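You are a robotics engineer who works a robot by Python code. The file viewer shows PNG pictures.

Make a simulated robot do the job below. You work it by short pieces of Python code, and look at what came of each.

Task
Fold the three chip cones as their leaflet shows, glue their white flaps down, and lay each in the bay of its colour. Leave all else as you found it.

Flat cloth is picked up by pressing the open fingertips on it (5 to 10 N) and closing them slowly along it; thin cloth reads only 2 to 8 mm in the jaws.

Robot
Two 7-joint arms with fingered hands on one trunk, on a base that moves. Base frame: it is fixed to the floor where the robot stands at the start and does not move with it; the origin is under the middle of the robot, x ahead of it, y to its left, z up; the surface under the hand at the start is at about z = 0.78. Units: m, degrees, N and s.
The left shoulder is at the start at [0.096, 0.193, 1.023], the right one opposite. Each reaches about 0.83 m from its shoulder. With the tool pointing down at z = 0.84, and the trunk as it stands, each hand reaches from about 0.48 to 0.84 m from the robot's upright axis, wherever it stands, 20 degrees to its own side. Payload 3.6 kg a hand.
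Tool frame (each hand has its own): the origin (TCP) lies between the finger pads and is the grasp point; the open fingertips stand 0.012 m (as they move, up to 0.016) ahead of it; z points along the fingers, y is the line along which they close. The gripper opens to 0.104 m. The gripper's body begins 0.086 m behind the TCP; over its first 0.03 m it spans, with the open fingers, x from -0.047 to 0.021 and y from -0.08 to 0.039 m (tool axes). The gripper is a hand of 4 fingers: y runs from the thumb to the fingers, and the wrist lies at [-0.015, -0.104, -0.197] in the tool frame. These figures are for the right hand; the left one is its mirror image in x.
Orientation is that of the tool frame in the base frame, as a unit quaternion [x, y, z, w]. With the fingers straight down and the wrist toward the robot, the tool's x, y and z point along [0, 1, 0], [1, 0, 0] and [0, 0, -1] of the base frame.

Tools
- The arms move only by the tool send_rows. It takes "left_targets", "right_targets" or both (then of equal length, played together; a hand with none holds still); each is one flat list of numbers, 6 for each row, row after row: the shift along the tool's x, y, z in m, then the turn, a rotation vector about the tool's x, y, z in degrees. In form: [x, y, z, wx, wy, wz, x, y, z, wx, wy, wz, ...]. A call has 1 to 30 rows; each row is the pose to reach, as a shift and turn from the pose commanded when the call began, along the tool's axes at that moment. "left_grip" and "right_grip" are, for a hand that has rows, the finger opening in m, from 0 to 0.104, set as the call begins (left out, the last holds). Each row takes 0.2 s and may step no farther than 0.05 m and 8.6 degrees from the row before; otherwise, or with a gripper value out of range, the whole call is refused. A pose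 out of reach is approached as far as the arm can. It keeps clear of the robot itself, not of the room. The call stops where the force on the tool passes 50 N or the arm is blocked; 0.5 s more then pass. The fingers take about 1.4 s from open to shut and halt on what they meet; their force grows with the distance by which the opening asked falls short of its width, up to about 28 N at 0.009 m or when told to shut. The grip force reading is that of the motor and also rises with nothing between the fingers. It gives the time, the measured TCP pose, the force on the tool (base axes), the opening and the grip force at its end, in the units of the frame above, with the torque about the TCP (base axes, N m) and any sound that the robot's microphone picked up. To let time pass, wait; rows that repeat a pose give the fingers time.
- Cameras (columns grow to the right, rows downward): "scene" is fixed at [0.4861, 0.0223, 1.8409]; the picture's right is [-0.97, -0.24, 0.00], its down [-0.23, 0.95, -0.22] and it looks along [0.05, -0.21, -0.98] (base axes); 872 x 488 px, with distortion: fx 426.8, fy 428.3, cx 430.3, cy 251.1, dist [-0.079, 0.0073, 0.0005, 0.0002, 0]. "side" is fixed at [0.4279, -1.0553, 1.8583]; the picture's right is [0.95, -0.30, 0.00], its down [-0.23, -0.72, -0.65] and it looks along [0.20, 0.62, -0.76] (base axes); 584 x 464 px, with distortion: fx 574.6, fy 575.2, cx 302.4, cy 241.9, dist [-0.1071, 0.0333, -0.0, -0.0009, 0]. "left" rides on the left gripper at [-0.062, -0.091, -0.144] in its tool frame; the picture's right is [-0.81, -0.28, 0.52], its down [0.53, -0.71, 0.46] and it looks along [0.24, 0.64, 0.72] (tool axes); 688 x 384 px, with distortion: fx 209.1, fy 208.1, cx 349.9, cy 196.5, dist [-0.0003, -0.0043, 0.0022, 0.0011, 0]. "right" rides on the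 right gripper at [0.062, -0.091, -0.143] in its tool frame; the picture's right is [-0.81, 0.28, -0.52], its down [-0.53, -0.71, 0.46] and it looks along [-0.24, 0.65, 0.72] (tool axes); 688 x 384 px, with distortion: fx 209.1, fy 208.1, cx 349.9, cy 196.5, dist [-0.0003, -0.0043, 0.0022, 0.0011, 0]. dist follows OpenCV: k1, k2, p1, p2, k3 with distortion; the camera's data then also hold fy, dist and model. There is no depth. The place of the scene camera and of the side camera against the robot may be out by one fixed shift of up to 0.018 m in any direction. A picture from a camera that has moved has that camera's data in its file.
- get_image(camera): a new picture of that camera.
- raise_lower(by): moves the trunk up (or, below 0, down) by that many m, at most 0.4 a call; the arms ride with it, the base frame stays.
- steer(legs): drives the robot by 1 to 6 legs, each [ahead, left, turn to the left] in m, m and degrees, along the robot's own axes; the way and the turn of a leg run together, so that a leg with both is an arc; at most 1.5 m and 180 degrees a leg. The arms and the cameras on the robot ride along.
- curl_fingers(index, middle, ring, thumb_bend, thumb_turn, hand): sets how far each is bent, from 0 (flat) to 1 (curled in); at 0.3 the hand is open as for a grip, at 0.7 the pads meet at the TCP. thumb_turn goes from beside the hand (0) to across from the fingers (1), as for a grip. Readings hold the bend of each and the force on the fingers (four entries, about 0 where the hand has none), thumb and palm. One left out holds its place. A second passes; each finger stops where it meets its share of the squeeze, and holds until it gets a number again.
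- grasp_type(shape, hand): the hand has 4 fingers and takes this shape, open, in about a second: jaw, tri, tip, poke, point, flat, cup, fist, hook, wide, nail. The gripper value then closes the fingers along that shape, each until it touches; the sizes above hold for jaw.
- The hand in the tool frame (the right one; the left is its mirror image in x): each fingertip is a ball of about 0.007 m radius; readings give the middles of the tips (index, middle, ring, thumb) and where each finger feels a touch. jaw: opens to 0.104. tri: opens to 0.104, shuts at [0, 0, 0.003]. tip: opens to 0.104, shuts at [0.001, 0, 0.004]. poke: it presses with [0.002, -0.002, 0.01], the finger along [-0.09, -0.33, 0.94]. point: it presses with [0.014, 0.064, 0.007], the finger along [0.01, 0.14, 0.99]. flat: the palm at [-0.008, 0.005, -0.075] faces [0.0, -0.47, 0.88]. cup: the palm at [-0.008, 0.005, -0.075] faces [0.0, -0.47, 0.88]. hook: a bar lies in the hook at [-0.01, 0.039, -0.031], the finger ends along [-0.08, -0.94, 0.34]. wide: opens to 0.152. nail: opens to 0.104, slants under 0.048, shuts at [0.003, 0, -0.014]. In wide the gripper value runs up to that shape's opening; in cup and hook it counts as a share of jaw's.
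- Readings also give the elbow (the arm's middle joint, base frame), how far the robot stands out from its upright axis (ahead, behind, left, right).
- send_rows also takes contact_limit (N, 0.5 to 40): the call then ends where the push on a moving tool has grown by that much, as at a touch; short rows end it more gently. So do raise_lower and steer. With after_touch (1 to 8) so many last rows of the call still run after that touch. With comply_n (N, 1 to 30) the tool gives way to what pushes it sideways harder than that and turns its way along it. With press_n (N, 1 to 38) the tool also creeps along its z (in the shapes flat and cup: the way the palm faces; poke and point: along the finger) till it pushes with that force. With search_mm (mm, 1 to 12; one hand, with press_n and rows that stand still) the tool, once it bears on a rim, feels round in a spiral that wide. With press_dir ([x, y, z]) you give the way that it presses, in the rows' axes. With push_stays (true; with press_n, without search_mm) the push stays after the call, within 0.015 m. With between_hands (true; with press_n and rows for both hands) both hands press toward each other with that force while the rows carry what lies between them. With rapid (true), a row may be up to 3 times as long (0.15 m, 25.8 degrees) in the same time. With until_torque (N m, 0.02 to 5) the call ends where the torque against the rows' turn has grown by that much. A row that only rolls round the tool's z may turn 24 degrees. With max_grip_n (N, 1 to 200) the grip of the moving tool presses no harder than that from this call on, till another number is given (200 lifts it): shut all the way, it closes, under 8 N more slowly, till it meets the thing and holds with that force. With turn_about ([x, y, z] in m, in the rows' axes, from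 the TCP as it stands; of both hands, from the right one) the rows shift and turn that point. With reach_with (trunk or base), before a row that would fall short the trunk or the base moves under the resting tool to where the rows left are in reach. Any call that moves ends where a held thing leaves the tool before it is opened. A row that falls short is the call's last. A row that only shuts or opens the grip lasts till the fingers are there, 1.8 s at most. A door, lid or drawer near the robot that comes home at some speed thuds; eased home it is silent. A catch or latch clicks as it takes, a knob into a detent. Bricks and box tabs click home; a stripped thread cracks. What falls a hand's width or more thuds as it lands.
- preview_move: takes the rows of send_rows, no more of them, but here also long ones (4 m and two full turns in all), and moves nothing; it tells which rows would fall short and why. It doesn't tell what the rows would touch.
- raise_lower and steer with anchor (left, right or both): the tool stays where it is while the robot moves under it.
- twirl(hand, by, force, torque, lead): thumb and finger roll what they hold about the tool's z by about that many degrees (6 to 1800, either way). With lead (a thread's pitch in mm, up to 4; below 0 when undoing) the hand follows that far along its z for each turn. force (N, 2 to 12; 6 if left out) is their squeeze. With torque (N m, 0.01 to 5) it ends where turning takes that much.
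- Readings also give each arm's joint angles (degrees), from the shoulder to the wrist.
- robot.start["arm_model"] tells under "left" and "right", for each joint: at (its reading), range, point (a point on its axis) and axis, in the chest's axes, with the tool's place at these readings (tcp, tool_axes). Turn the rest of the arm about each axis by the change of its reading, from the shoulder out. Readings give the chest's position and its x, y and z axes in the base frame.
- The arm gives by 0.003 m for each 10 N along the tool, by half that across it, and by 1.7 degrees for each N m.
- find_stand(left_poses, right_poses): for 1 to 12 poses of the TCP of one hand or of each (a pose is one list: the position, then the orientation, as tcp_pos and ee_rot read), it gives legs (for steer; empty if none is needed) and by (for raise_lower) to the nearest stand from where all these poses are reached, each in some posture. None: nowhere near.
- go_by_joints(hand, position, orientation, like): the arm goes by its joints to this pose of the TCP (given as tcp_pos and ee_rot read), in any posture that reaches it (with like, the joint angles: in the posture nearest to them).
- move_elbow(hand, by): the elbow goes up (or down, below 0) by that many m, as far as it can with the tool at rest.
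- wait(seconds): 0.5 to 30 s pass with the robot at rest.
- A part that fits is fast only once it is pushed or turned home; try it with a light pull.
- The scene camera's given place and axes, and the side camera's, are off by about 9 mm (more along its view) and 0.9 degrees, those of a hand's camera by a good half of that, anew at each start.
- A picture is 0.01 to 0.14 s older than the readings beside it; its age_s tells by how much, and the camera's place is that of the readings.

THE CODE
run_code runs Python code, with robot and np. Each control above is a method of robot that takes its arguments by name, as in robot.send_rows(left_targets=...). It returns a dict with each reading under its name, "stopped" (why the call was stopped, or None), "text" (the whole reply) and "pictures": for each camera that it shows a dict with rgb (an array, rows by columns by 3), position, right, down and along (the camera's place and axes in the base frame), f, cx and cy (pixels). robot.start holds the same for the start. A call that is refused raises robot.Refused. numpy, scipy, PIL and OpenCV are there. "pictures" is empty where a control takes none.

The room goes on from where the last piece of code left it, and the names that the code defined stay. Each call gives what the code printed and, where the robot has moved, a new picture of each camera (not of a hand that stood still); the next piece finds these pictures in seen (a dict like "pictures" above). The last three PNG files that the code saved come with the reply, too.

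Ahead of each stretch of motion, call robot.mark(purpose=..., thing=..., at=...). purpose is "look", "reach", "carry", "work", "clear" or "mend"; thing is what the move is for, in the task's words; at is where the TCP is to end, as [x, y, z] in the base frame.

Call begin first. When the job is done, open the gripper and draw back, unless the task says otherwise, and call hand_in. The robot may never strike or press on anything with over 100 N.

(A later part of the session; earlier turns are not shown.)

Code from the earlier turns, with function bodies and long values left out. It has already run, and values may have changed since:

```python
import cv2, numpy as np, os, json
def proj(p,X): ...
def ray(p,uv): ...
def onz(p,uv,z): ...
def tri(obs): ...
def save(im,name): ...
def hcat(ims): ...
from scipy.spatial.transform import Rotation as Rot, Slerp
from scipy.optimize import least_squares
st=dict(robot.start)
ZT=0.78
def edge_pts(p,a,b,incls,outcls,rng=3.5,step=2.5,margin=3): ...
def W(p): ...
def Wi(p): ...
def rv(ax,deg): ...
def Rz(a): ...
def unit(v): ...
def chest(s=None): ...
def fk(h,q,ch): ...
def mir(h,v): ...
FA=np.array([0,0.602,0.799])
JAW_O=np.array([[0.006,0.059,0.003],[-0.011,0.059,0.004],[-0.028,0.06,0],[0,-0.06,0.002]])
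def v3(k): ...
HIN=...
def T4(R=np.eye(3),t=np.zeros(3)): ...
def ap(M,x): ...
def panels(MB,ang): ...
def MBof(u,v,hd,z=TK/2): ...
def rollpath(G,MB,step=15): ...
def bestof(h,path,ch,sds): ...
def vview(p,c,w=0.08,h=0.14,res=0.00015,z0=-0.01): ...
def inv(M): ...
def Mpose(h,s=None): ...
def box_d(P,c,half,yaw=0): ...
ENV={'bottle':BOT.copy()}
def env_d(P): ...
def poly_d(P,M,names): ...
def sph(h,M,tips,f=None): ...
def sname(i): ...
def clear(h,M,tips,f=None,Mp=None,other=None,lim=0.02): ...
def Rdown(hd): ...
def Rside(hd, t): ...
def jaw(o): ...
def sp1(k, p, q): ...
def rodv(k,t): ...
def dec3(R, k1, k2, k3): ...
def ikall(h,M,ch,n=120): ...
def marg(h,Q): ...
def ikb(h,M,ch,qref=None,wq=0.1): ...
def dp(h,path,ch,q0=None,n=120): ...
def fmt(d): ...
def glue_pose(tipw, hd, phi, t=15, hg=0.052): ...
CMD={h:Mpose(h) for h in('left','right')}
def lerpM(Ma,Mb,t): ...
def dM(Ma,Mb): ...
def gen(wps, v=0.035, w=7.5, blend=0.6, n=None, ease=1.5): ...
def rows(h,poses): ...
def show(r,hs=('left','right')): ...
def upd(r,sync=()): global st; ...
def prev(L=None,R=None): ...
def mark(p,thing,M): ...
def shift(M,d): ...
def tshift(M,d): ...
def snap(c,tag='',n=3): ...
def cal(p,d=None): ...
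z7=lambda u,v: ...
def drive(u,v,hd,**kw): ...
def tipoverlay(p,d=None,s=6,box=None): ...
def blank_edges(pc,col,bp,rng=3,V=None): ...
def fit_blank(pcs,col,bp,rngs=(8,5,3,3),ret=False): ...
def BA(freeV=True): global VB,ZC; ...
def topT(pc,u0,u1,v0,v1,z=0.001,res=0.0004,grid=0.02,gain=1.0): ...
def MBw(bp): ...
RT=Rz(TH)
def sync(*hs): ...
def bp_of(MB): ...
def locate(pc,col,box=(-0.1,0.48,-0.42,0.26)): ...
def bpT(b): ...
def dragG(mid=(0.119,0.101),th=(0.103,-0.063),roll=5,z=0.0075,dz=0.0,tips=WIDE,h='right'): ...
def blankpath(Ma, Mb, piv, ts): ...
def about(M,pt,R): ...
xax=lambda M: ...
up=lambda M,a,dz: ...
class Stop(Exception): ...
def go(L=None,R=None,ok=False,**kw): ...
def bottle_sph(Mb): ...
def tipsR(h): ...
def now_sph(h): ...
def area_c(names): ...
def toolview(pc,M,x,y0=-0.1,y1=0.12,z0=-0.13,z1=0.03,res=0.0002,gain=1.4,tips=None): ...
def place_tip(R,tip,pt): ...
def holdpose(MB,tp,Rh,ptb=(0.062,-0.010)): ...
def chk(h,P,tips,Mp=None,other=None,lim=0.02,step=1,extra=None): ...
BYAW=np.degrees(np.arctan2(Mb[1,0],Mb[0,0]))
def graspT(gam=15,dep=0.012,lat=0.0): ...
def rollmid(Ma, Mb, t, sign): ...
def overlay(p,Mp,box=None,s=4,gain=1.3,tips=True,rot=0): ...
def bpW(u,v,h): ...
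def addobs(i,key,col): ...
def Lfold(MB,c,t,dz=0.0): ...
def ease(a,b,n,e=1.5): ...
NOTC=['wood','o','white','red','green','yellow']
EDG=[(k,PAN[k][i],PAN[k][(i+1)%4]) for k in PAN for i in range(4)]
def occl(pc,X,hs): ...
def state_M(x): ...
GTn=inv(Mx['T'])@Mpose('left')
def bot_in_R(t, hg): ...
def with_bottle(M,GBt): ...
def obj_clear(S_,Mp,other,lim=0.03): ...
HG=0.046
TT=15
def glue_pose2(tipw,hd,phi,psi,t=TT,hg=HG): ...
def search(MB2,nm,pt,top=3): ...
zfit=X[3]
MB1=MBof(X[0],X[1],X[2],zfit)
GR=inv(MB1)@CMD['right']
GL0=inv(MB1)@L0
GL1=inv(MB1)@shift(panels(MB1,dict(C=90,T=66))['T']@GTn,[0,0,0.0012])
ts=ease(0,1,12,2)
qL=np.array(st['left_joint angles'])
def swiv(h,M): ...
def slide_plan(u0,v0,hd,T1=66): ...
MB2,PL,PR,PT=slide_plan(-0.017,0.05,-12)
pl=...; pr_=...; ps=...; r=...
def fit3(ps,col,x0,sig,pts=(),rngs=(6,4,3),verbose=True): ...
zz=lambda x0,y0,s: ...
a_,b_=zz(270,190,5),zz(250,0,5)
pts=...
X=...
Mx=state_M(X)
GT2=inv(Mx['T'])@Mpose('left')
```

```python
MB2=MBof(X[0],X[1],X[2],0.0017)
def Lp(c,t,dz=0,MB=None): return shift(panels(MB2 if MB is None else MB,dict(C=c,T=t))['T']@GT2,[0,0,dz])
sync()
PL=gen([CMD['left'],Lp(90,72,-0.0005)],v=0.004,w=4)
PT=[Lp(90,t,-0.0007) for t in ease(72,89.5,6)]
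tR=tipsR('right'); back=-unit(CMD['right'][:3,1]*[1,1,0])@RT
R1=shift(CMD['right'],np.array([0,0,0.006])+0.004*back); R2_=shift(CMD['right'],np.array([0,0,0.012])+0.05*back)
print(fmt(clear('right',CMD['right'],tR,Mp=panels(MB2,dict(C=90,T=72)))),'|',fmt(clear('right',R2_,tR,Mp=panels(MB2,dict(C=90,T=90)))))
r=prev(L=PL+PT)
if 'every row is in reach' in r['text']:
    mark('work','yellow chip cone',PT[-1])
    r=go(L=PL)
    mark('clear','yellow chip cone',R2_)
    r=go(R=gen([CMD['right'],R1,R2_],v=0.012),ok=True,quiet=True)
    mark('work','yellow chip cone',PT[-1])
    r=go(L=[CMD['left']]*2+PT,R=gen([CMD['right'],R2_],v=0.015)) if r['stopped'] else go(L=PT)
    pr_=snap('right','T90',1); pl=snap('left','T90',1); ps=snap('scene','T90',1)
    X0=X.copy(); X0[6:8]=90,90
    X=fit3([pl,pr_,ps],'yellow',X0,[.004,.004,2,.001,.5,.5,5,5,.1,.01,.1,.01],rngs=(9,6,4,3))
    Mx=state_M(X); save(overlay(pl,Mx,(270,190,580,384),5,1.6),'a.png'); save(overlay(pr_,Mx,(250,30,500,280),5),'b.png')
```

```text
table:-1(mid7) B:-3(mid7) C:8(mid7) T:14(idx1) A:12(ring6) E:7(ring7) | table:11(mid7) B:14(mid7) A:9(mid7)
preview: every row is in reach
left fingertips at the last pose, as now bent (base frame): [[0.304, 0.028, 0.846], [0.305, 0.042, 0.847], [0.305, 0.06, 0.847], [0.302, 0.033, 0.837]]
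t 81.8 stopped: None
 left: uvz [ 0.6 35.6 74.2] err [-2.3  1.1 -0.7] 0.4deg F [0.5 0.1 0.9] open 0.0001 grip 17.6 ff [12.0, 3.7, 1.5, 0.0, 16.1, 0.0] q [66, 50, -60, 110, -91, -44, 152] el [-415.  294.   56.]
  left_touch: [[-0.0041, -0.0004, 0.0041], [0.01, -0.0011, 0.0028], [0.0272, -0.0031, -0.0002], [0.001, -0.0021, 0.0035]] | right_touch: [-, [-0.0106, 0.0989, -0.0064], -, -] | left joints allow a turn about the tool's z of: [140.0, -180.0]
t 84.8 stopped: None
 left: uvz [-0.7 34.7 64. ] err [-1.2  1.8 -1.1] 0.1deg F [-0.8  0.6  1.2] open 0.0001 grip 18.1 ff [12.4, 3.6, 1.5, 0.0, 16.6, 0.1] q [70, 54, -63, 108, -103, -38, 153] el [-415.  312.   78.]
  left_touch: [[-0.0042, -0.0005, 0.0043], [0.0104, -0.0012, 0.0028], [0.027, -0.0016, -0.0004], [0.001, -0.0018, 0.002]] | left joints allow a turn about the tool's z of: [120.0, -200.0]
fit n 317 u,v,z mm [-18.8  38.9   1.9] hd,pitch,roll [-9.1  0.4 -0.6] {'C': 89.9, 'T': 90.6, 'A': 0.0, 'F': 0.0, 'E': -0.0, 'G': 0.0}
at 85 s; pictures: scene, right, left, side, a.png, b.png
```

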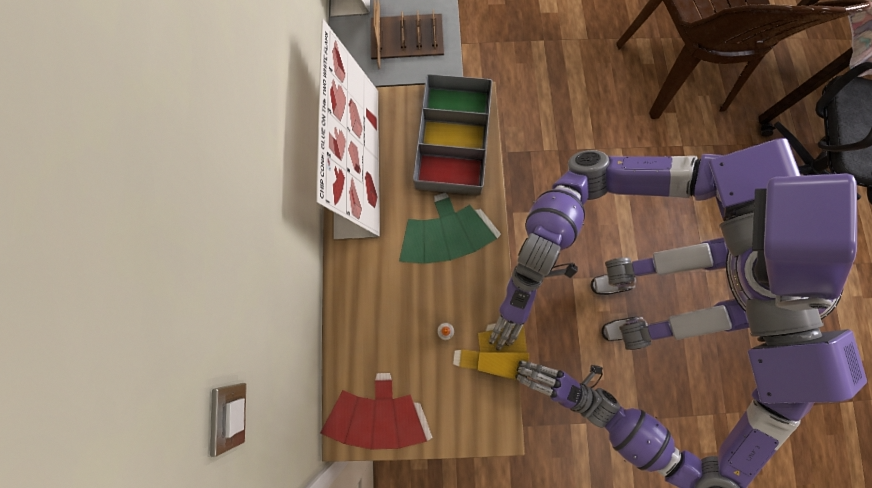

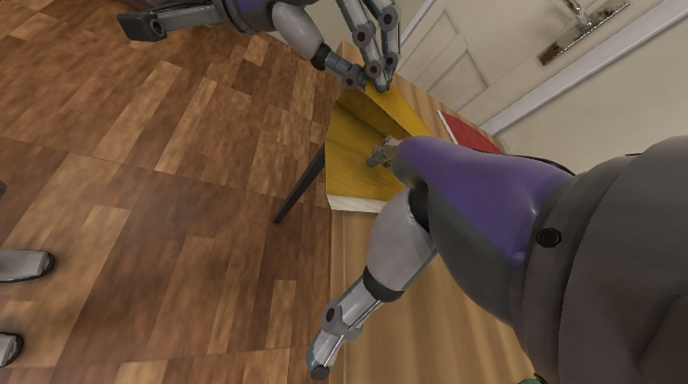

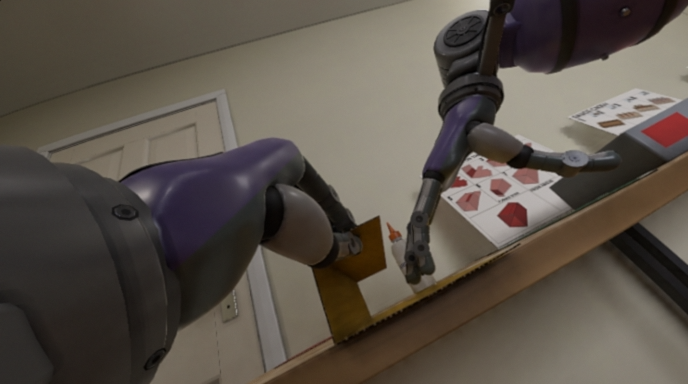

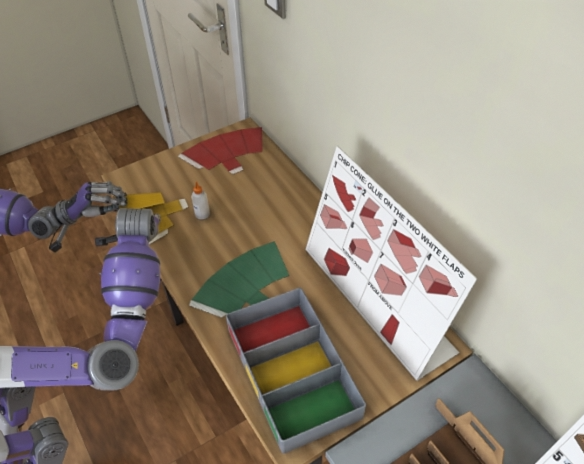

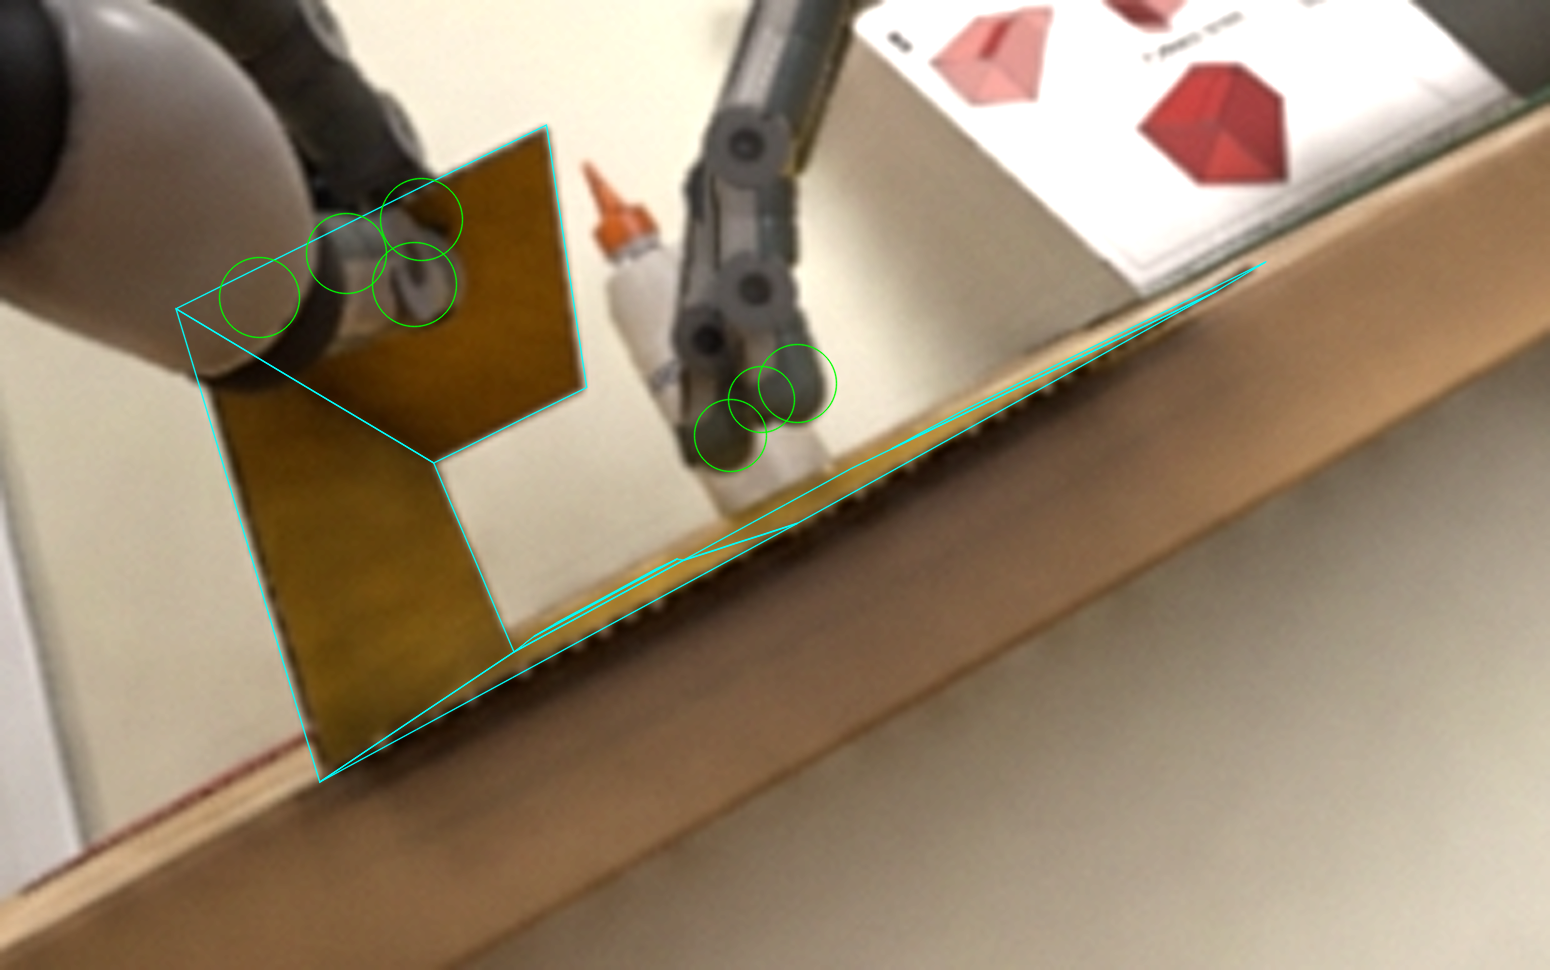

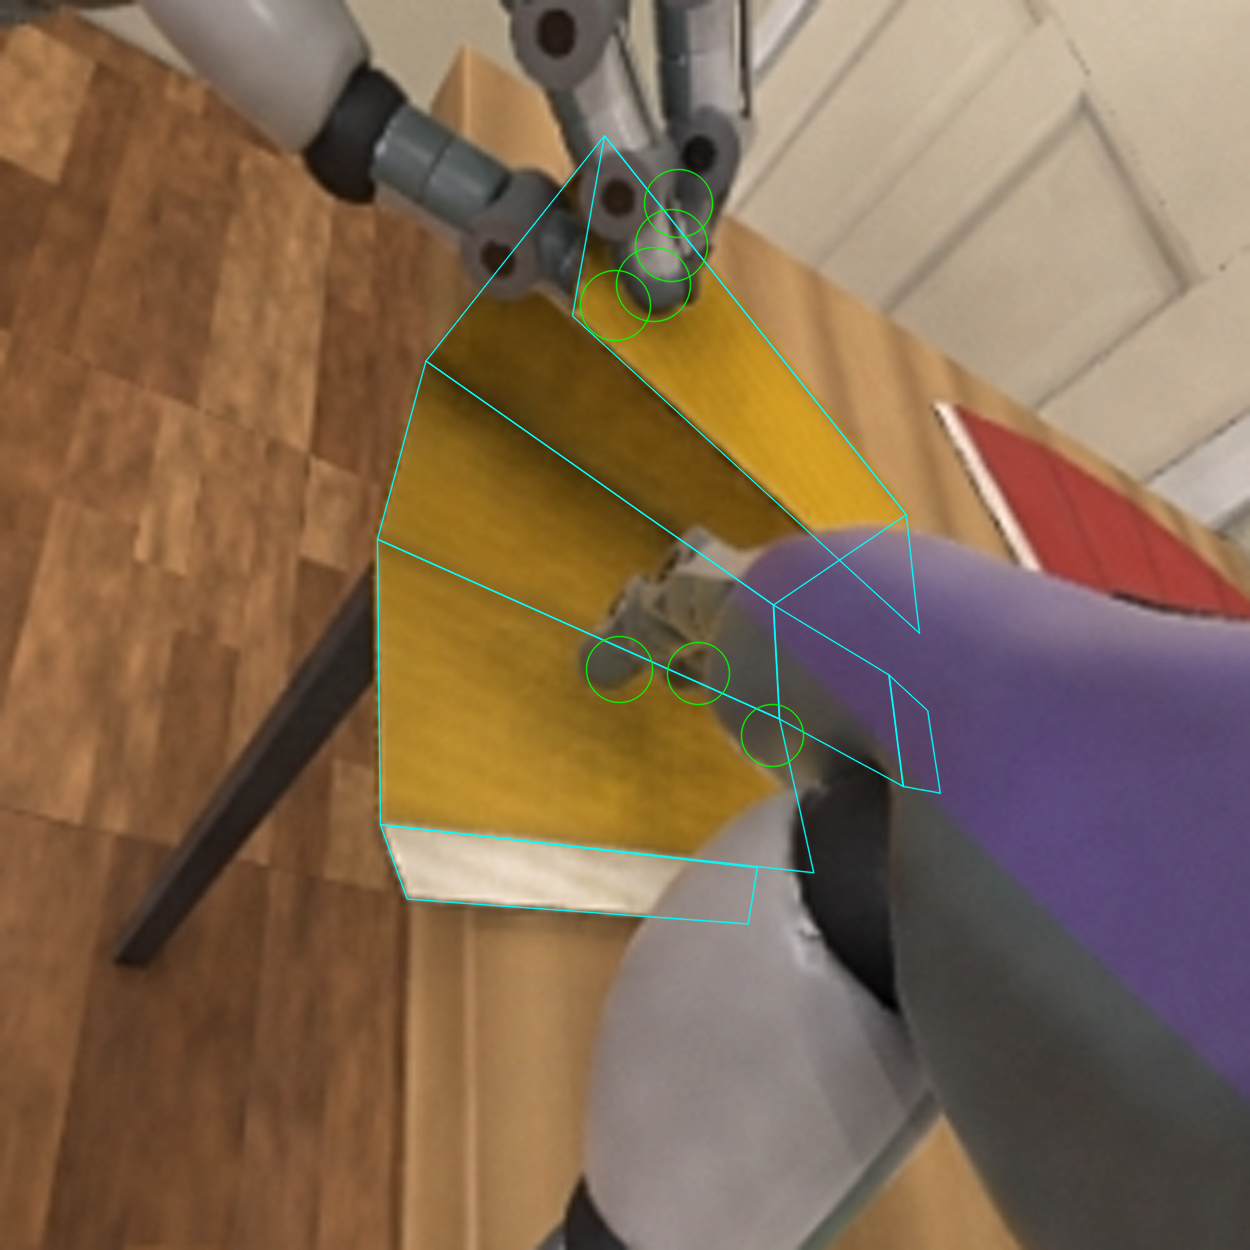

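```python
Xs=X.copy(); Mx=state_M(X); GT2=inv(Mx['T'])@Mpose('left')
def side_grasp(B,hd,t=TT,hg=HG,zo=0.001):
    R=Rside(hd,t); return T4(R,B+[0,0,hg]-R@[0,0,zo])
Mg=side_grasp(ENV['bottle'],60); Mpre=tshift(Mg,[0,0,-0.05])
sync('right'); M0=CMD['right']
def via(Ma,Mb,t,p): return T4(lerpM(Ma,Mb,t)[:3,:3],W(p))
P1=gen([M0,via(M0,Mpre,0.05,[0.01,-0.125,0.05]),via(M0,Mpre,0.55,[0.08,-0.15,0.10]),via(M0,Mpre,0.95,[0.13,-0.125,0.072]),Mpre],v=0.03,w=8)
tl=[tipsR('right')]*3+[JAW_O]*3+[jaw(0.07)]*(len(P1)-5)
Q=chk('right',P1+[Mg],tl,Mp=Mx,other=now_sph('left'),lim=0.03); r=prev(R=P1+[Mg])
if 'every row is in reach' in r['text']:
    mark('reach','glue bottle',Mg)
    r=go(R=P1[:3],quiet=True); r=go(R=P1[3:],right_grip=0.07); print(r['right_fingertips'])
    pr_=snap('right','pre bottle R',2); pl=snap('left','pre bottle R',1)
    def drawbot(im,p,Mb,box,s):
        pc=cal(p)
        for z,rr in[(0,0.019),(0.07,0.019),(0.083,0.0105),(0.094,0.0105),(0.115,0.001)]:
            a=np.linspace(0,2*np.pi,40); uv=(proj(pc,ap(Mb,np.c_[rr*np.cos(a),rr*np.sin(a),a*0+z]))-box[:2]+.5)*s
            cv2.polylines(im,[(uv*4).astype(np.int32)],True,(255,255,0),1,cv2.LINE_AA,2)
        return im
    def botview(p,Mb,s=6,w=75,gain=1.2,zc=0.06):
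        c=proj(cal(p),ap(Mb,[0,0,zc]))[0].astype(int); box=(max(c[0]-w,0),max(c[1]-w,0),c[0]+w,c[1]+w)
        return drawbot(np.ascontiguousarray(overlay(p,None,box,s,gain)),p,Mb,box,s)
    save(hcat([botview(pr_,T4(t=ENV['bottle'])),botview(pl,T4(t=ENV['bottle']),9,50)]),'a.png')
```

```text
right 19 rows margin 20 maxstep 11 (array([ 95.,  27., -47.,  95.,  67., -81.,  -9.]), array([ 69.,  -3., -14.,  82.,   4., -36.,  82.]))
    table:12(ring7@18) B:24(mid7@0) T:24(mid7@0) A:17(mid7@0) F:25(ring7@0) bottle:16(mid7@18)
preview: every row is in reach
right fingertips at the last pose, as now bent (base frame): [[0.567, -0.04, 0.837], [0.583, -0.048, 0.82], [0.572, -0.055, 0.801], [0.407, 0.001, 0.828]]
t 89.3 stopped: None
 right: uvz [148.  -98.3  60. ] err [-0.7 -0.7  0.8] 0.4deg F [-0.2  0.7 -0.5] open 0.071 grip 0.1 ff [0.0, 0.1, 0.0, 0.0, 0.1, 0.0] q [65, 6, -16, 94, 9, -41, 86] el [-284. -324.  -21.]
  left_touch: [[-0.0039, -0.0004, 0.0032], [0.0099, -0.0009, 0.0023], [0.0268, -0.0013, 0.0004], [0.0012, -0.0019, 0.0031]] | right joints allow a turn about the tool's z of: [160.0, -130.0]
[[0.0063, 0.0409, 0.0046], [-0.0106, 0.0418, 0.0035], [-0.0269, 0.0433, -0.0005], [-0.0005, -0.0427, 0.0035]]
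at 89 s; pictures: scene, right, side, a.png
```

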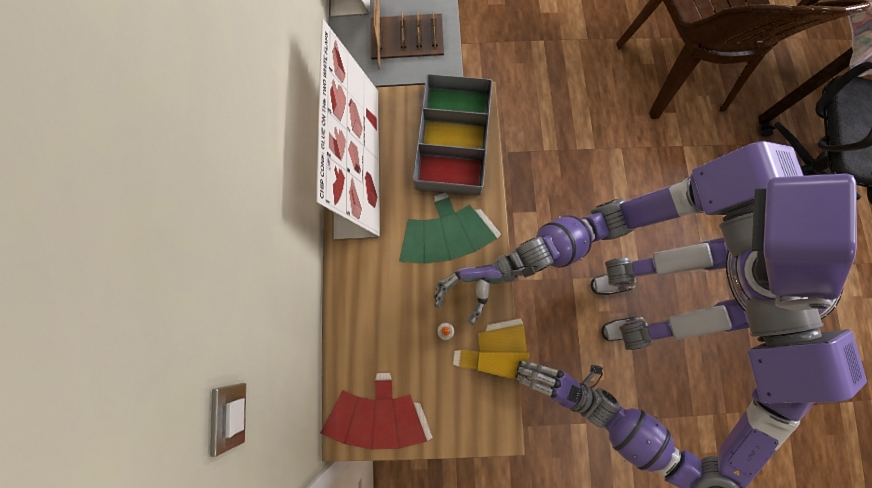

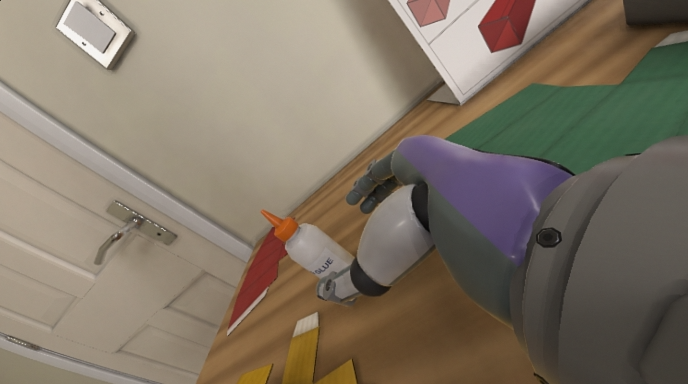

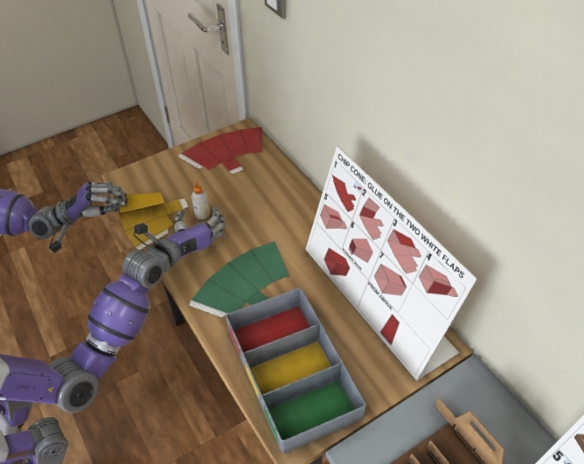

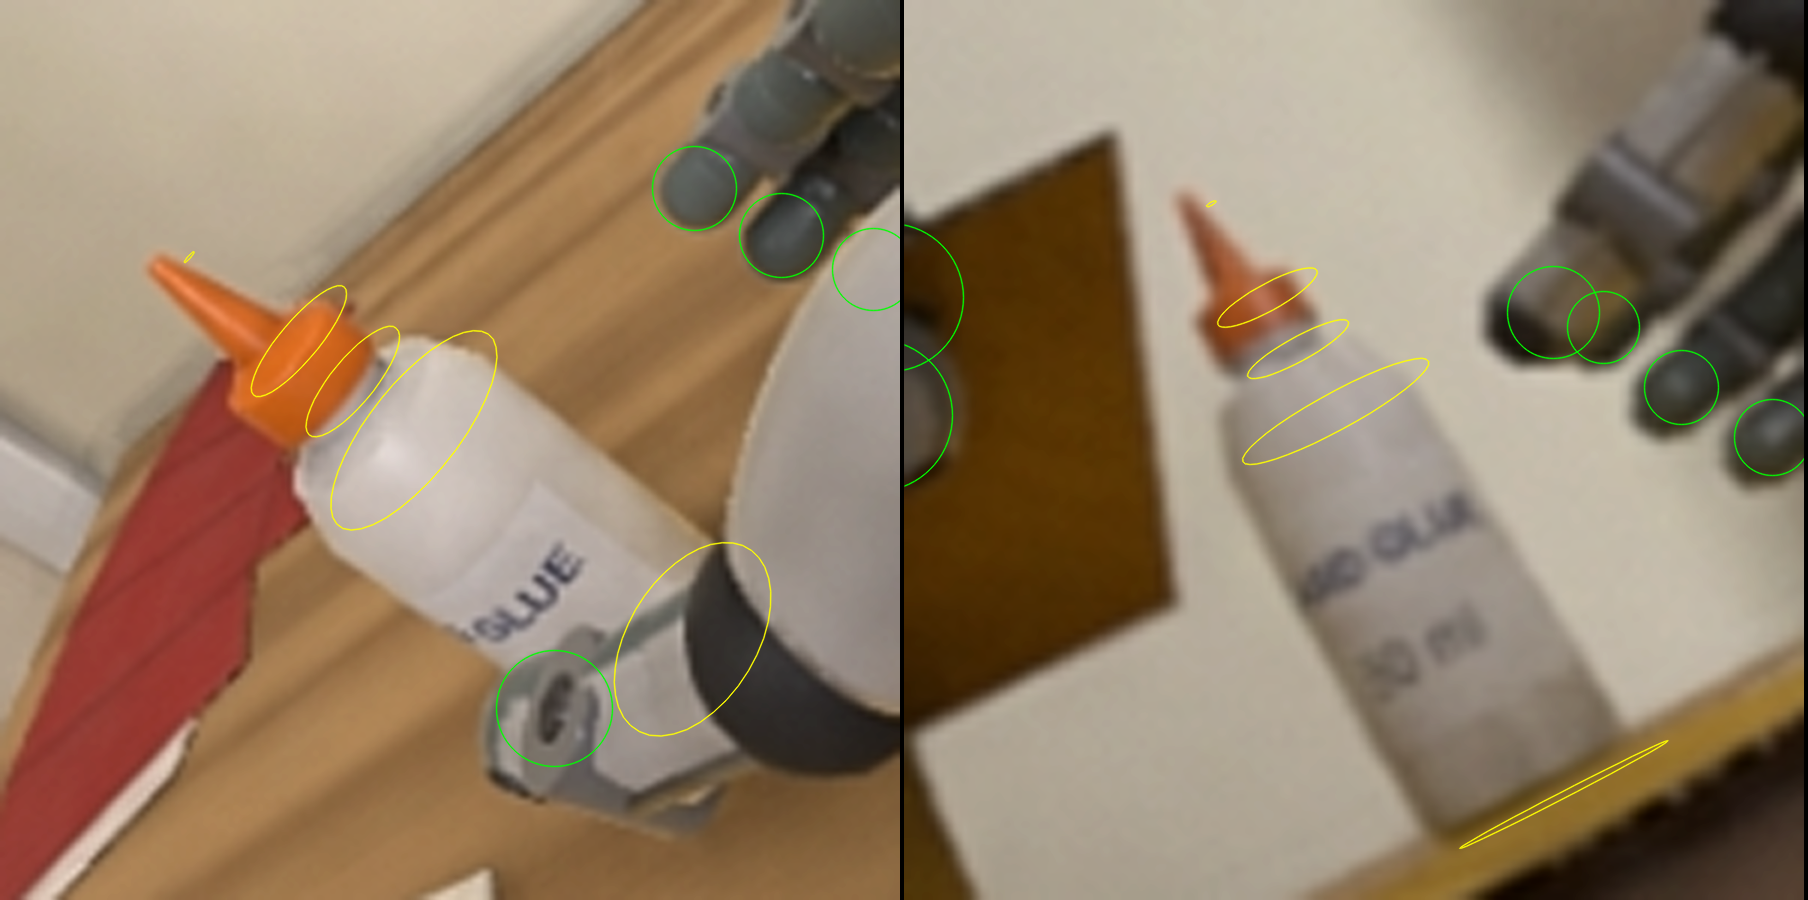

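```python
def boxof(p,Mb,w,zc=0.06):
    c=proj(cal(p),ap(Mb,[0,0,zc]))[0].astype(int); return (max(c[0]-w,0),max(c[1]-w,0))
b1=boxof(pr_,T4(t=ENV['bottle']),75); b2=boxof(pl,T4(t=ENV['bottle']),50)
def orange_c(p,near,rad=14):
    im=p['rgb'].astype(float); m=(im[...,0]>1.55*im[...,1])&(im[...,0]>2.6*im[...,2])&(im[...,1]>0.33*im[...,0])&(im[...,0]>120); y,x=np.nonzero(m); k=np.hypot(x-near[0],y-near[1])<rad; return np.array([x[k].mean(),y[k].mean()])
ps=snap('scene','pre bottle R',1)
sc_=orange_c(ps,proj(cal(ps),ENV['bottle']+[0,0,0.095])[0],9); print('scene cap',Wi(onz(cal(ps),sc_,ZT+0.095)[0]))
Xn,e=tri([(cal(pr_),zz(*b1,6)(152,263)),(cal(pl),zz(*b2,9)(1183-904,194))]); print(Wi(Xn),e)
print('on z=0.1175',Wi(onz(cal(pr_),zz(*b1,6)(152,263),ZT+0.1175)[0]),Wi(onz(cal(pl),zz(*b2,9)(279,194),ZT+0.1175)[0]))
```

```text
scene cap [ 0.17325851 -0.05080493  0.095     ]
[ 0.17223528 -0.05087791  0.11842601] [np.float64(0.0002778952908485066), np.float64(0.0002778952908487438)]
on z=0.1175 [ 0.17559501 -0.04879857  0.1175    ] [ 0.16858413 -0.04969785  0.1175    ]
at 89 s; pictures: none, as the robot has not moved
```

```python
HB=0.118; ENV['bottle']=W([0.1727,-0.0508,0]); Mg=side_grasp(ENV['bottle'],60)
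sync('right'); mark('reach','glue bottle',Mg)
r=go(R=gen([CMD['right'],Mg],v=0.014),quiet=True)
r=go(R=[Mg],right_grip=0.0,max_grip_n=6); print(r['right_fingertips'])
GBr=inv(Mpose('right'))@T4(Rz(BYAW),ENV['bottle']); print('nozzle in tool',ap(GBr,[0,0,HB]))
pr_=snap('right','bottle held',2); save(botview(pr_,Mpose('right')@GBr),'a.png')
```

```text
t 92.7 stopped: None
 right: uvz [171.4 -50.9  47.2] err [-0.8  0.7  0.9] 0.4deg F [ 0.2 -0.4  0.7] open 0.0322 grip 5.0 ff [1.5, 0.0, 0.1, 0.0, 1.3, 0.0] q [72, 5, -25, 82, 0, -36, 99] el [-254. -312.    1.]
  left_mean force: [0.09, 0.13, 0.99] | left_touch: [[-0.0033, -0.0002, 0.0047], [0.0097, 0.0002, 0.0026], [0.0265, -0.0017, 0.0], [0.0011, -0.0026, 0.003]] | right_mean force: [0.18, 0.05, 0.04] | right_touch: [[0.0063, 0.0124, 0.0038], -, -, [0.0009, -0.0235, 0.0029]] | right joints allow a turn about the tool's z of: [130.0, -100.0]
[[0.0053, 0.0191, 0.0049], [-0.0106, 0.0223, 0.0038], [-0.0262, 0.0211, 0.0001], [0.0003, -0.0298, 0.003]]
nozzle in tool [ 0.06855042  0.00081903 -0.01773378]
at 93 s; pictures: scene, right, side, a.png
```

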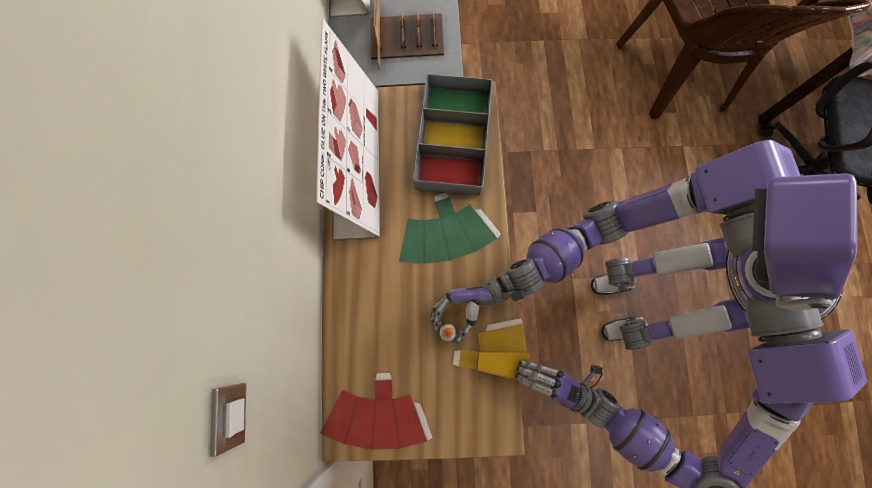

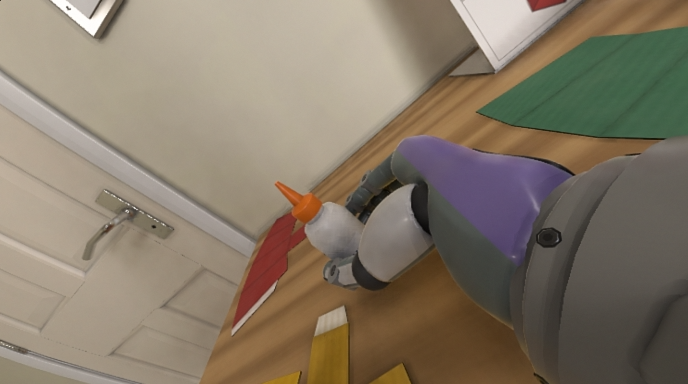

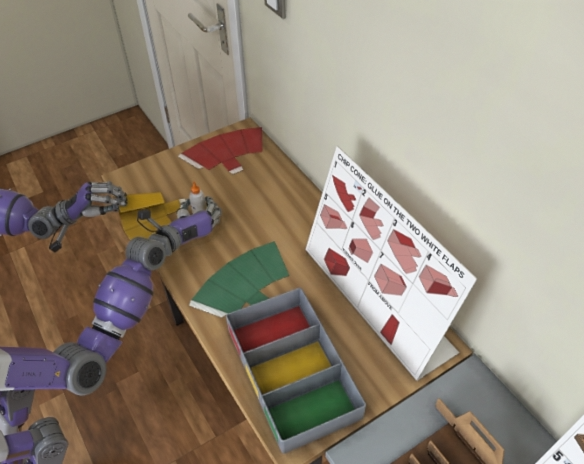

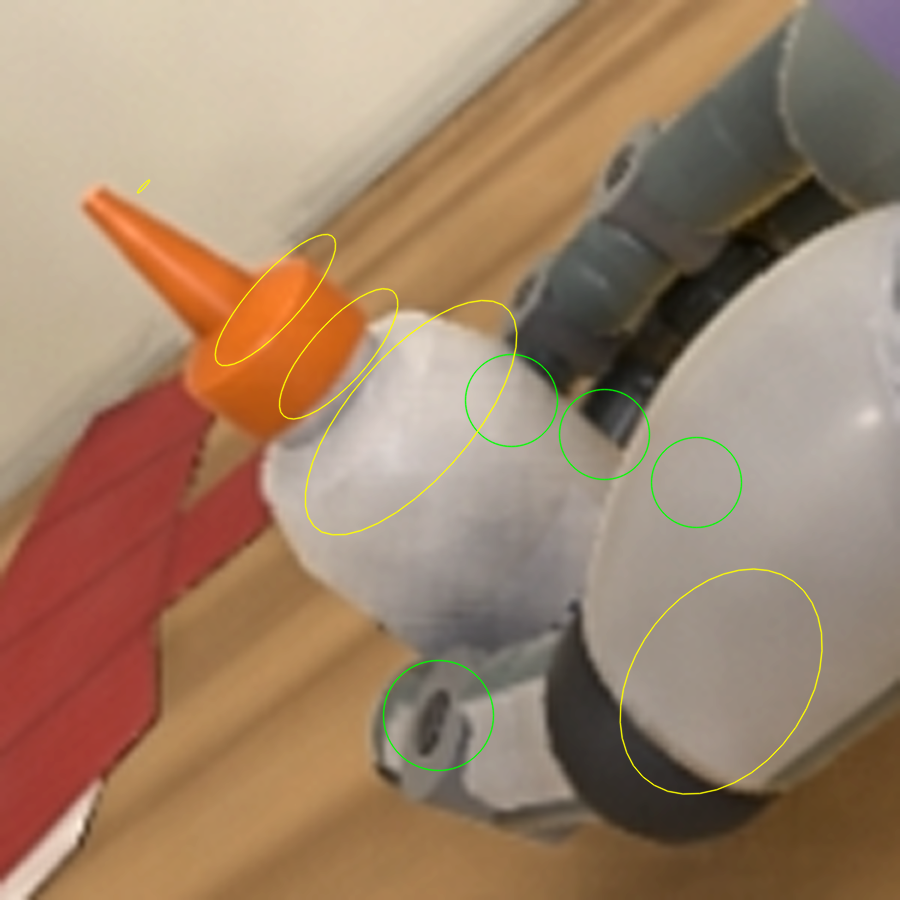

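```python
r=go(R=[CMD['right']]*3,right_grip=0.0,max_grip_n=7); print(r['right_fingertips'],r['right_bend'])
pr_=snap('right','bottle held',2); pl=snap('left','bottle held',1); save(hcat([botview(pr_,Mpose('right')@GBr),botview(pl,Mpose('right')@GBr,9,50)]),'a.png')
```

```text
t 93.5 stopped: None
 right: uvz [171.4 -50.9  47.3] err [-0.8  0.7  1. ] 0.4deg F [0.3 1.2 0.6] open 0.0311 grip 7.1 ff [4.5, 1.9, 1.3, 0.1, 7.6, 0.0] q [72, 5, -25, 82, 0, -36, 99] el [-254. -312.    1.]
  left_mean force: [-0.07, -0.13, 0.85] | left_touch: [[-0.0035, -0.0002, 0.0041], [0.0096, -0.0013, 0.0031], [0.0263, -0.0017, 0.0002], [0.0006, -0.002, 0.0032]] | right_mean force: [0.19, 0.13, 0.37] | right_touch: [[0.005, 0.0137, 0.0026], [-0.0112, 0.0157, 0.0021], [-0.0279, 0.0143, 0.0007], [-0.0008, -0.0216, 0.0015]] | right joints allow a turn about the tool's z of: [130.0, -100.0]
[[0.006, 0.0185, 0.004], [-0.0109, 0.0208, 0.0044], [-0.0286, 0.0189, -0.0006], [-0.0004, -0.0265, 0.0029]] [0.61, 0.6, 0.6, 0.55, 1.0]
at 94 s; pictures: scene, side, a.png
```

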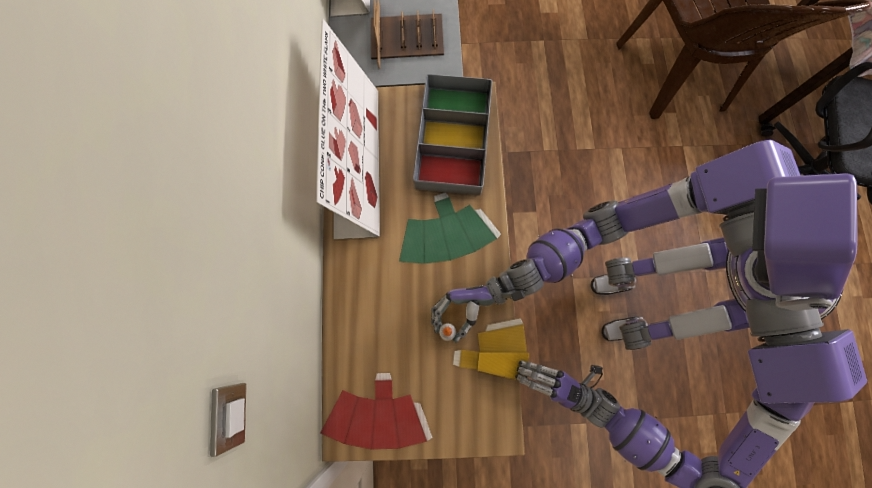

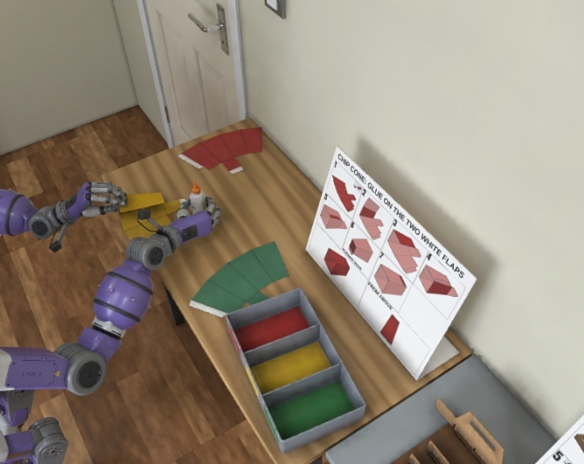

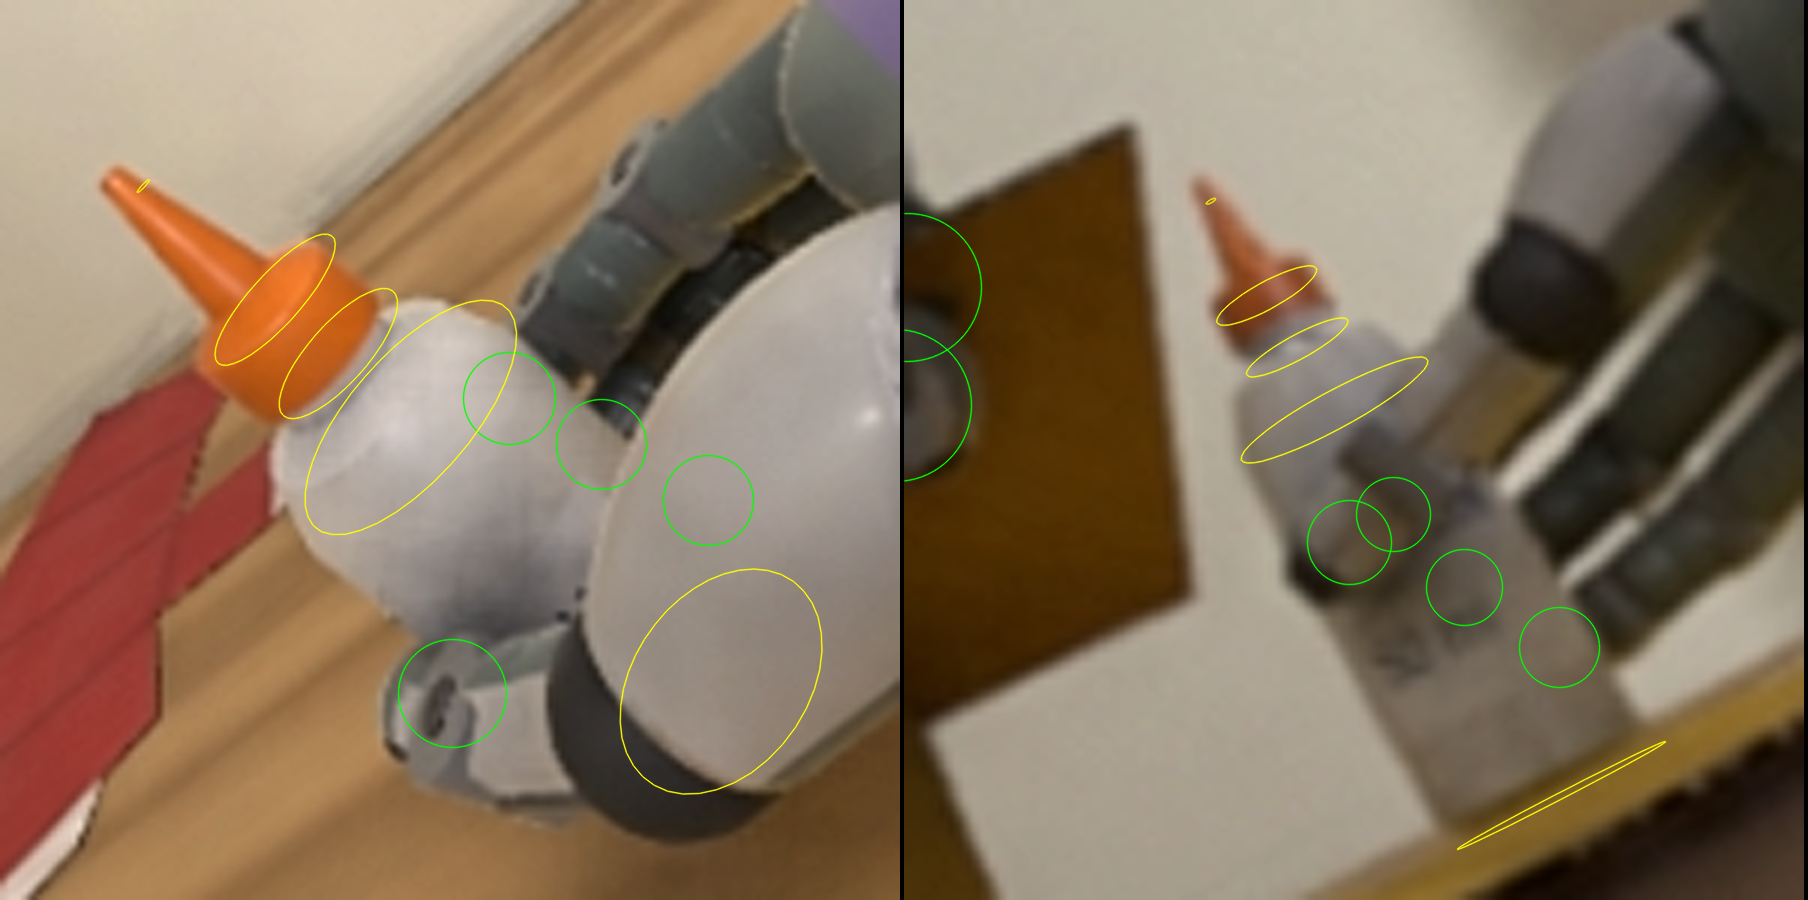

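```python
b1=boxof(pr_,Mpose('right')@GBr,75); b2=boxof(pl,Mpose('right')@GBr,50)
Xn,e=tri([(cal(pr_),zz(*b1,6)(110,177)),(cal(pl),zz(*b2,9)(1198-904,177))]); NZ=ap(inv(Mpose('right')),Xn); print(Wi(Xn),e,NZ)
def set_bottle_in_hand(NZ,c=np.array([0,-0.0035,0.0008]),G0=None):
    a=unit(NZ-c); G0=GBr if G0 is None else G0; R=Rot.align_vectors([a],[G0[:3,2]])[0].as_matrix()@G0[:3,:3]; return T4(R,NZ-HB*a)
GBr=set_bottle_in_hand(NZ); print('axis',GBr[:3,2],'bottom z',Wi((Mpose('right')@GBr)[:3,3]))
def gp(tipw,hd,phi,psi):
    a=GBr[:3,2]; b=unit(FA-(FA@a)*a); hv=RT@Rz(hd)@[1,0,0]; f=np.radians(phi)
    aw=np.array([0,0,-np.cos(f)])-np.sin(f)*hv; bw=hv*np.cos(f)+np.array([0,0,-np.sin(f)])
    R=rv(hv,psi)@np.c_[aw,bw,np.cross(aw,bw)]@np.c_[a,b,np.cross(a,b)].T; return T4(R,tipw-R@NZ)
ENV['bottle']=None; Mx=state_M(Xs)
Fa=(v3('M0')+v3('F0'))/2; Fb=(v3('F2')+v3('F1'))/2; Gc=(v3('E1')+v3('E2')+v3('G1')+v3('G2'))/4
def Fpt(t,z): return ap(Mx['F'],Fa+t*(Fb-Fa)+[0,0,z])
def Gpt(y,z): return ap(Mx['G'],Gc+[0,y,z])
print(Wi(Fpt(0.15,0)),Wi(Fpt(0.85,0)),Wi(Gpt(0,0)))
oL=now_sph('left'); tb=tipsR('right'); sync('right'); M0=CMD['right']
def chkb(P,lim=0.03):
    w={}
    for i,M in enumerate(P):
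        S_=with_bottle(M,GBr); c=obj_clear(S_,Mx,oL,lim); c['table']=((env_d(S_[0][:-1])['table']-S_[1][:-1]).min()*1e3,'b')
        for k,v in c.items():
            if k not in w or v[0]<w[k][0]: w[k]=(v[0],f'b@{i}')
    print('    bottle',fmt(w))
for hdF,phF,psF in[(45,20,8),(35,20,10)]:
    MF=gp(Fpt(0.15,0.012),hdF,phF,psF); MF2=gp(Fpt(0.85,0.002),hdF,phF,psF); MG=gp(Gpt(0,0.002),hdF-10,27,15)
    wp=[M0,shift(M0,[0,0,0.03])]+[T4(rollmid(M0,MF,t,-1),W(p)) for t,p in[(0.15,[0.135,-0.085,0.11]),(0.5,[0.075,-0.11,0.125]),(0.85,[0.035,-0.09,0.115])]]+[MF]
    P1=gen(wp,v=0.03,w=7.5); P2=gen([MF,MF2,shift(MF2,[0.01,-0.01,0.02]),shift(MG,[0,-0.02,0.02]),MG],v=0.02)
    Q=chk('right',P1+P2,tb,Mp=Mx,other=oL,lim=0.03); chkb(P1+P2); print(Q[::4].round()); r=prev(R=P1+P2)
```

```text
[ 0.16938665 -0.05026776  0.11914983] [np.float64(0.0002782430746177378), np.float64(0.000278243074617864)] [ 0.06923772 -0.00231408 -0.01917427]
axis [ 0.96068665  0.01645492 -0.27714689] bottom z [ 0.16838507 -0.04730224  0.00119135]
[-0.00444067 -0.06720037  0.00286304] [ 0.0575427  -0.05763752  0.00218261] [0.14662258 0.01190122 0.00063304]
right 40 rows margin 22 maxstep 6 (array([ 72.,   4., -25.,  83.,   0., -38.,  98.]), array([117.,  14., -95.,  71.,   6., -27.,  -2.]))
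    table:22(ring7@0) T:10(idx3@30) other:29(mid3/idx6@28) C:14(palm@39) F:28(cam@39)
    bottle table:2(b@0)
[[ 72.   4. -25.  83.   0. -38.  98.]
 [ 72.  12. -26.  98.   3. -44.  80.]
 [ 73.  25. -35. 107.   0. -41.  68.]
 [ 78.  35. -45. 114.  -3. -38.  55.]
 [ 87.  43. -59. 118.  -8. -37.  41.]
 [100.  47. -76. 121. -12. -37.  27.]
 [111.  43. -94. 122. -15. -42.   9.]
 [111.  39. -95. 115. -15. -39.   1.]
 [114.  35. -93. 103.  -8. -31.  -1.]
 [119.  21. -95.  82.   6. -28.  -2.]]
preview: every row is in reach
right fingertips at the last pose, as now bent (base frame): [[0.477, 0.087, 0.835], [0.48, 0.092, 0.851], [0.48, 0.092, 0.868], [0.491, 0.044, 0.844]]
right 39 rows margin 20 maxstep 7 (array([ 72.,   4., -25.,  83.,   0., -38.,  98.]), array([109.,  10., -81.,  71.,   3., -40., -12.]))
    table:23(ring7@0) T:11(idx3@29) other:30(palm/idx7@29) C:18(palm@38) A:27(cam@38) F:27(cam@38)
    bottle table:2(b@0)
[[ 72.   4. -25.  83.   0. -38.  98.]
 [ 73.  13. -27.  99.   3. -47.  80.]
 [ 73.  21. -32. 108.   3. -48.  60.]
 [ 78.  31. -43. 116.   0. -49.  46.]
 [ 87.  38. -57. 121.  -3. -50.  32.]
 [ 98.  41. -73. 124.  -7. -53.  16.]
 [105.  36. -89. 122. -13. -57.  -2.]
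 [103.  33. -85. 112. -12. -49.  -7.]
 [108.  28. -84.  99.  -3. -44.  -9.]
 [109.  14. -80.  76.   6. -41. -14.]]
preview: every row is in reach
right fingertips at the last pose, as now bent (base frame): [[0.483, 0.082, 0.835], [0.487, 0.086, 0.851], [0.487, 0.086, 0.868], [0.489, 0.037, 0.845]]
at 94 s; pictures: scene, side
```

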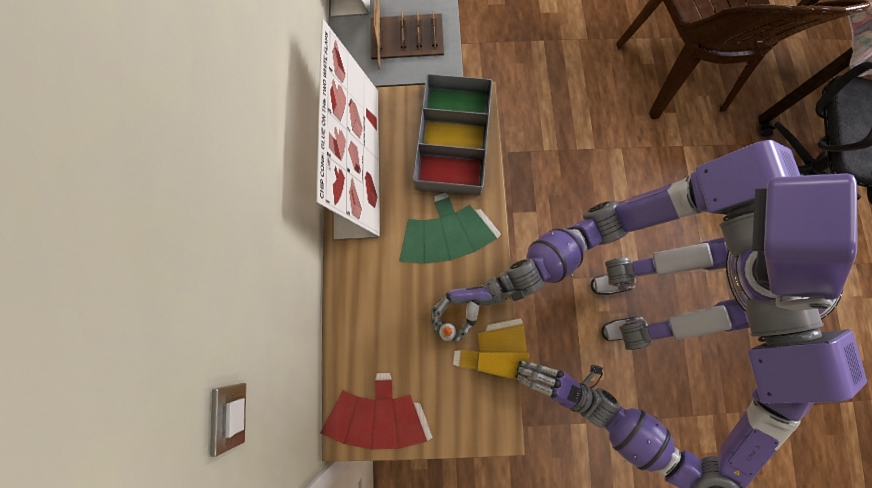

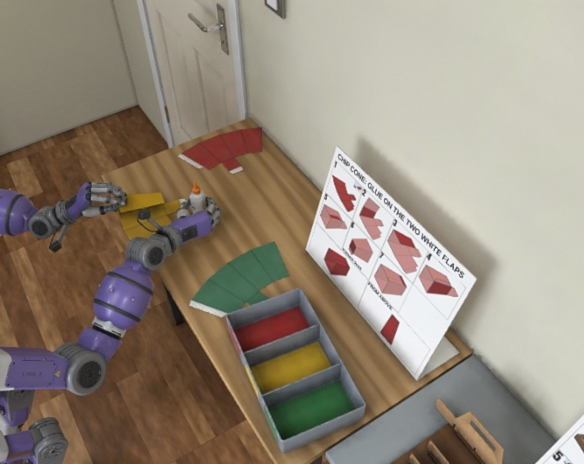

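```python
Xs[3:6]=0.0013,0,0; Mx=state_M(Xs)
hdF,phF,psF=45,20,10
MF=gp(Fpt(0.2,0.012),hdF,phF,psF)
wp=[M0,shift(M0,[0,0,0.03])]+[T4(rollmid(M0,MF,t,-1),W(p)) for t,p in[(0.15,[0.135,-0.085,0.11]),(0.5,[0.075,-0.11,0.125]),(0.85,[0.035,-0.09,0.115])]]+[MF]
P1=gen(wp,v=0.03,w=7.5); print(len(P1))
mark('carry','glue bottle',MF)
r=go(R=P1)
pr_=snap('right','nozzle over F',1); pl=snap('left','nozzle over F',1)
def ptview(p,Xw,w=45,s=9,gain=1.2,Mp=None,marks=()):
    c=proj(cal(p),Xw)[0].astype(int); box=(max(c[0]-w,0),max(c[1]-w,0),c[0]+w,c[1]+w); im=np.ascontiguousarray(overlay(p,Mp,box,s,gain,tips=False))
    for m in marks: u=(proj(cal(p),m)[0]-box[:2]+.5)*s; cv2.drawMarker(im,(int(u[0]),int(u[1])),(0,255,0),cv2.MARKER_CROSS,10,1)
    print('box',box); return im
Nw=ap(Mpose('right'),NZ); print(Wi(Nw))
save(hcat([ptview(pr_,Nw,Mp=Mx,marks=[Nw]),ptview(pl,Nw,Mp=None,marks=[Nw])]),'a.png')
```

```text
26
t 99.2 stopped: None
 right: uvz [ 25.1 -53.1  77.7] err [ 0.8  1.  -2.1] 0.3deg F [-0.   0.2 -1.6] open 0.0306 grip 7.4 ff [3.5, 1.9, 1.5, 0.0, 7.3, 0.0] q [108, 40, -92, 119, -13, -40, -2] el [-193. -473.  157.]
  left_touch: [[-0.0037, 0.0, 0.0045], [0.0111, -0.0013, 0.0015], [0.0284, -0.0036, -0.0014], [0.0011, -0.0024, 0.0032]] | right_touch: [[0.0057, 0.0134, 0.0016], [-0.0114, 0.0144, 0.0017], [-0.0268, 0.0141, 0.0011], [-0.0003, -0.0226, 0.0014]] | right joints allow a turn about the tool's z of: [190.0, -160.0]
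[ 0.00083882 -0.06591341  0.01126269]
box (np.int64(232), np.int64(134), np.int64(322), np.int64(224))
box (np.int64(446), np.int64(199), np.int64(536), np.int64(289))
at 99 s; pictures: scene, right, side, a.png
```

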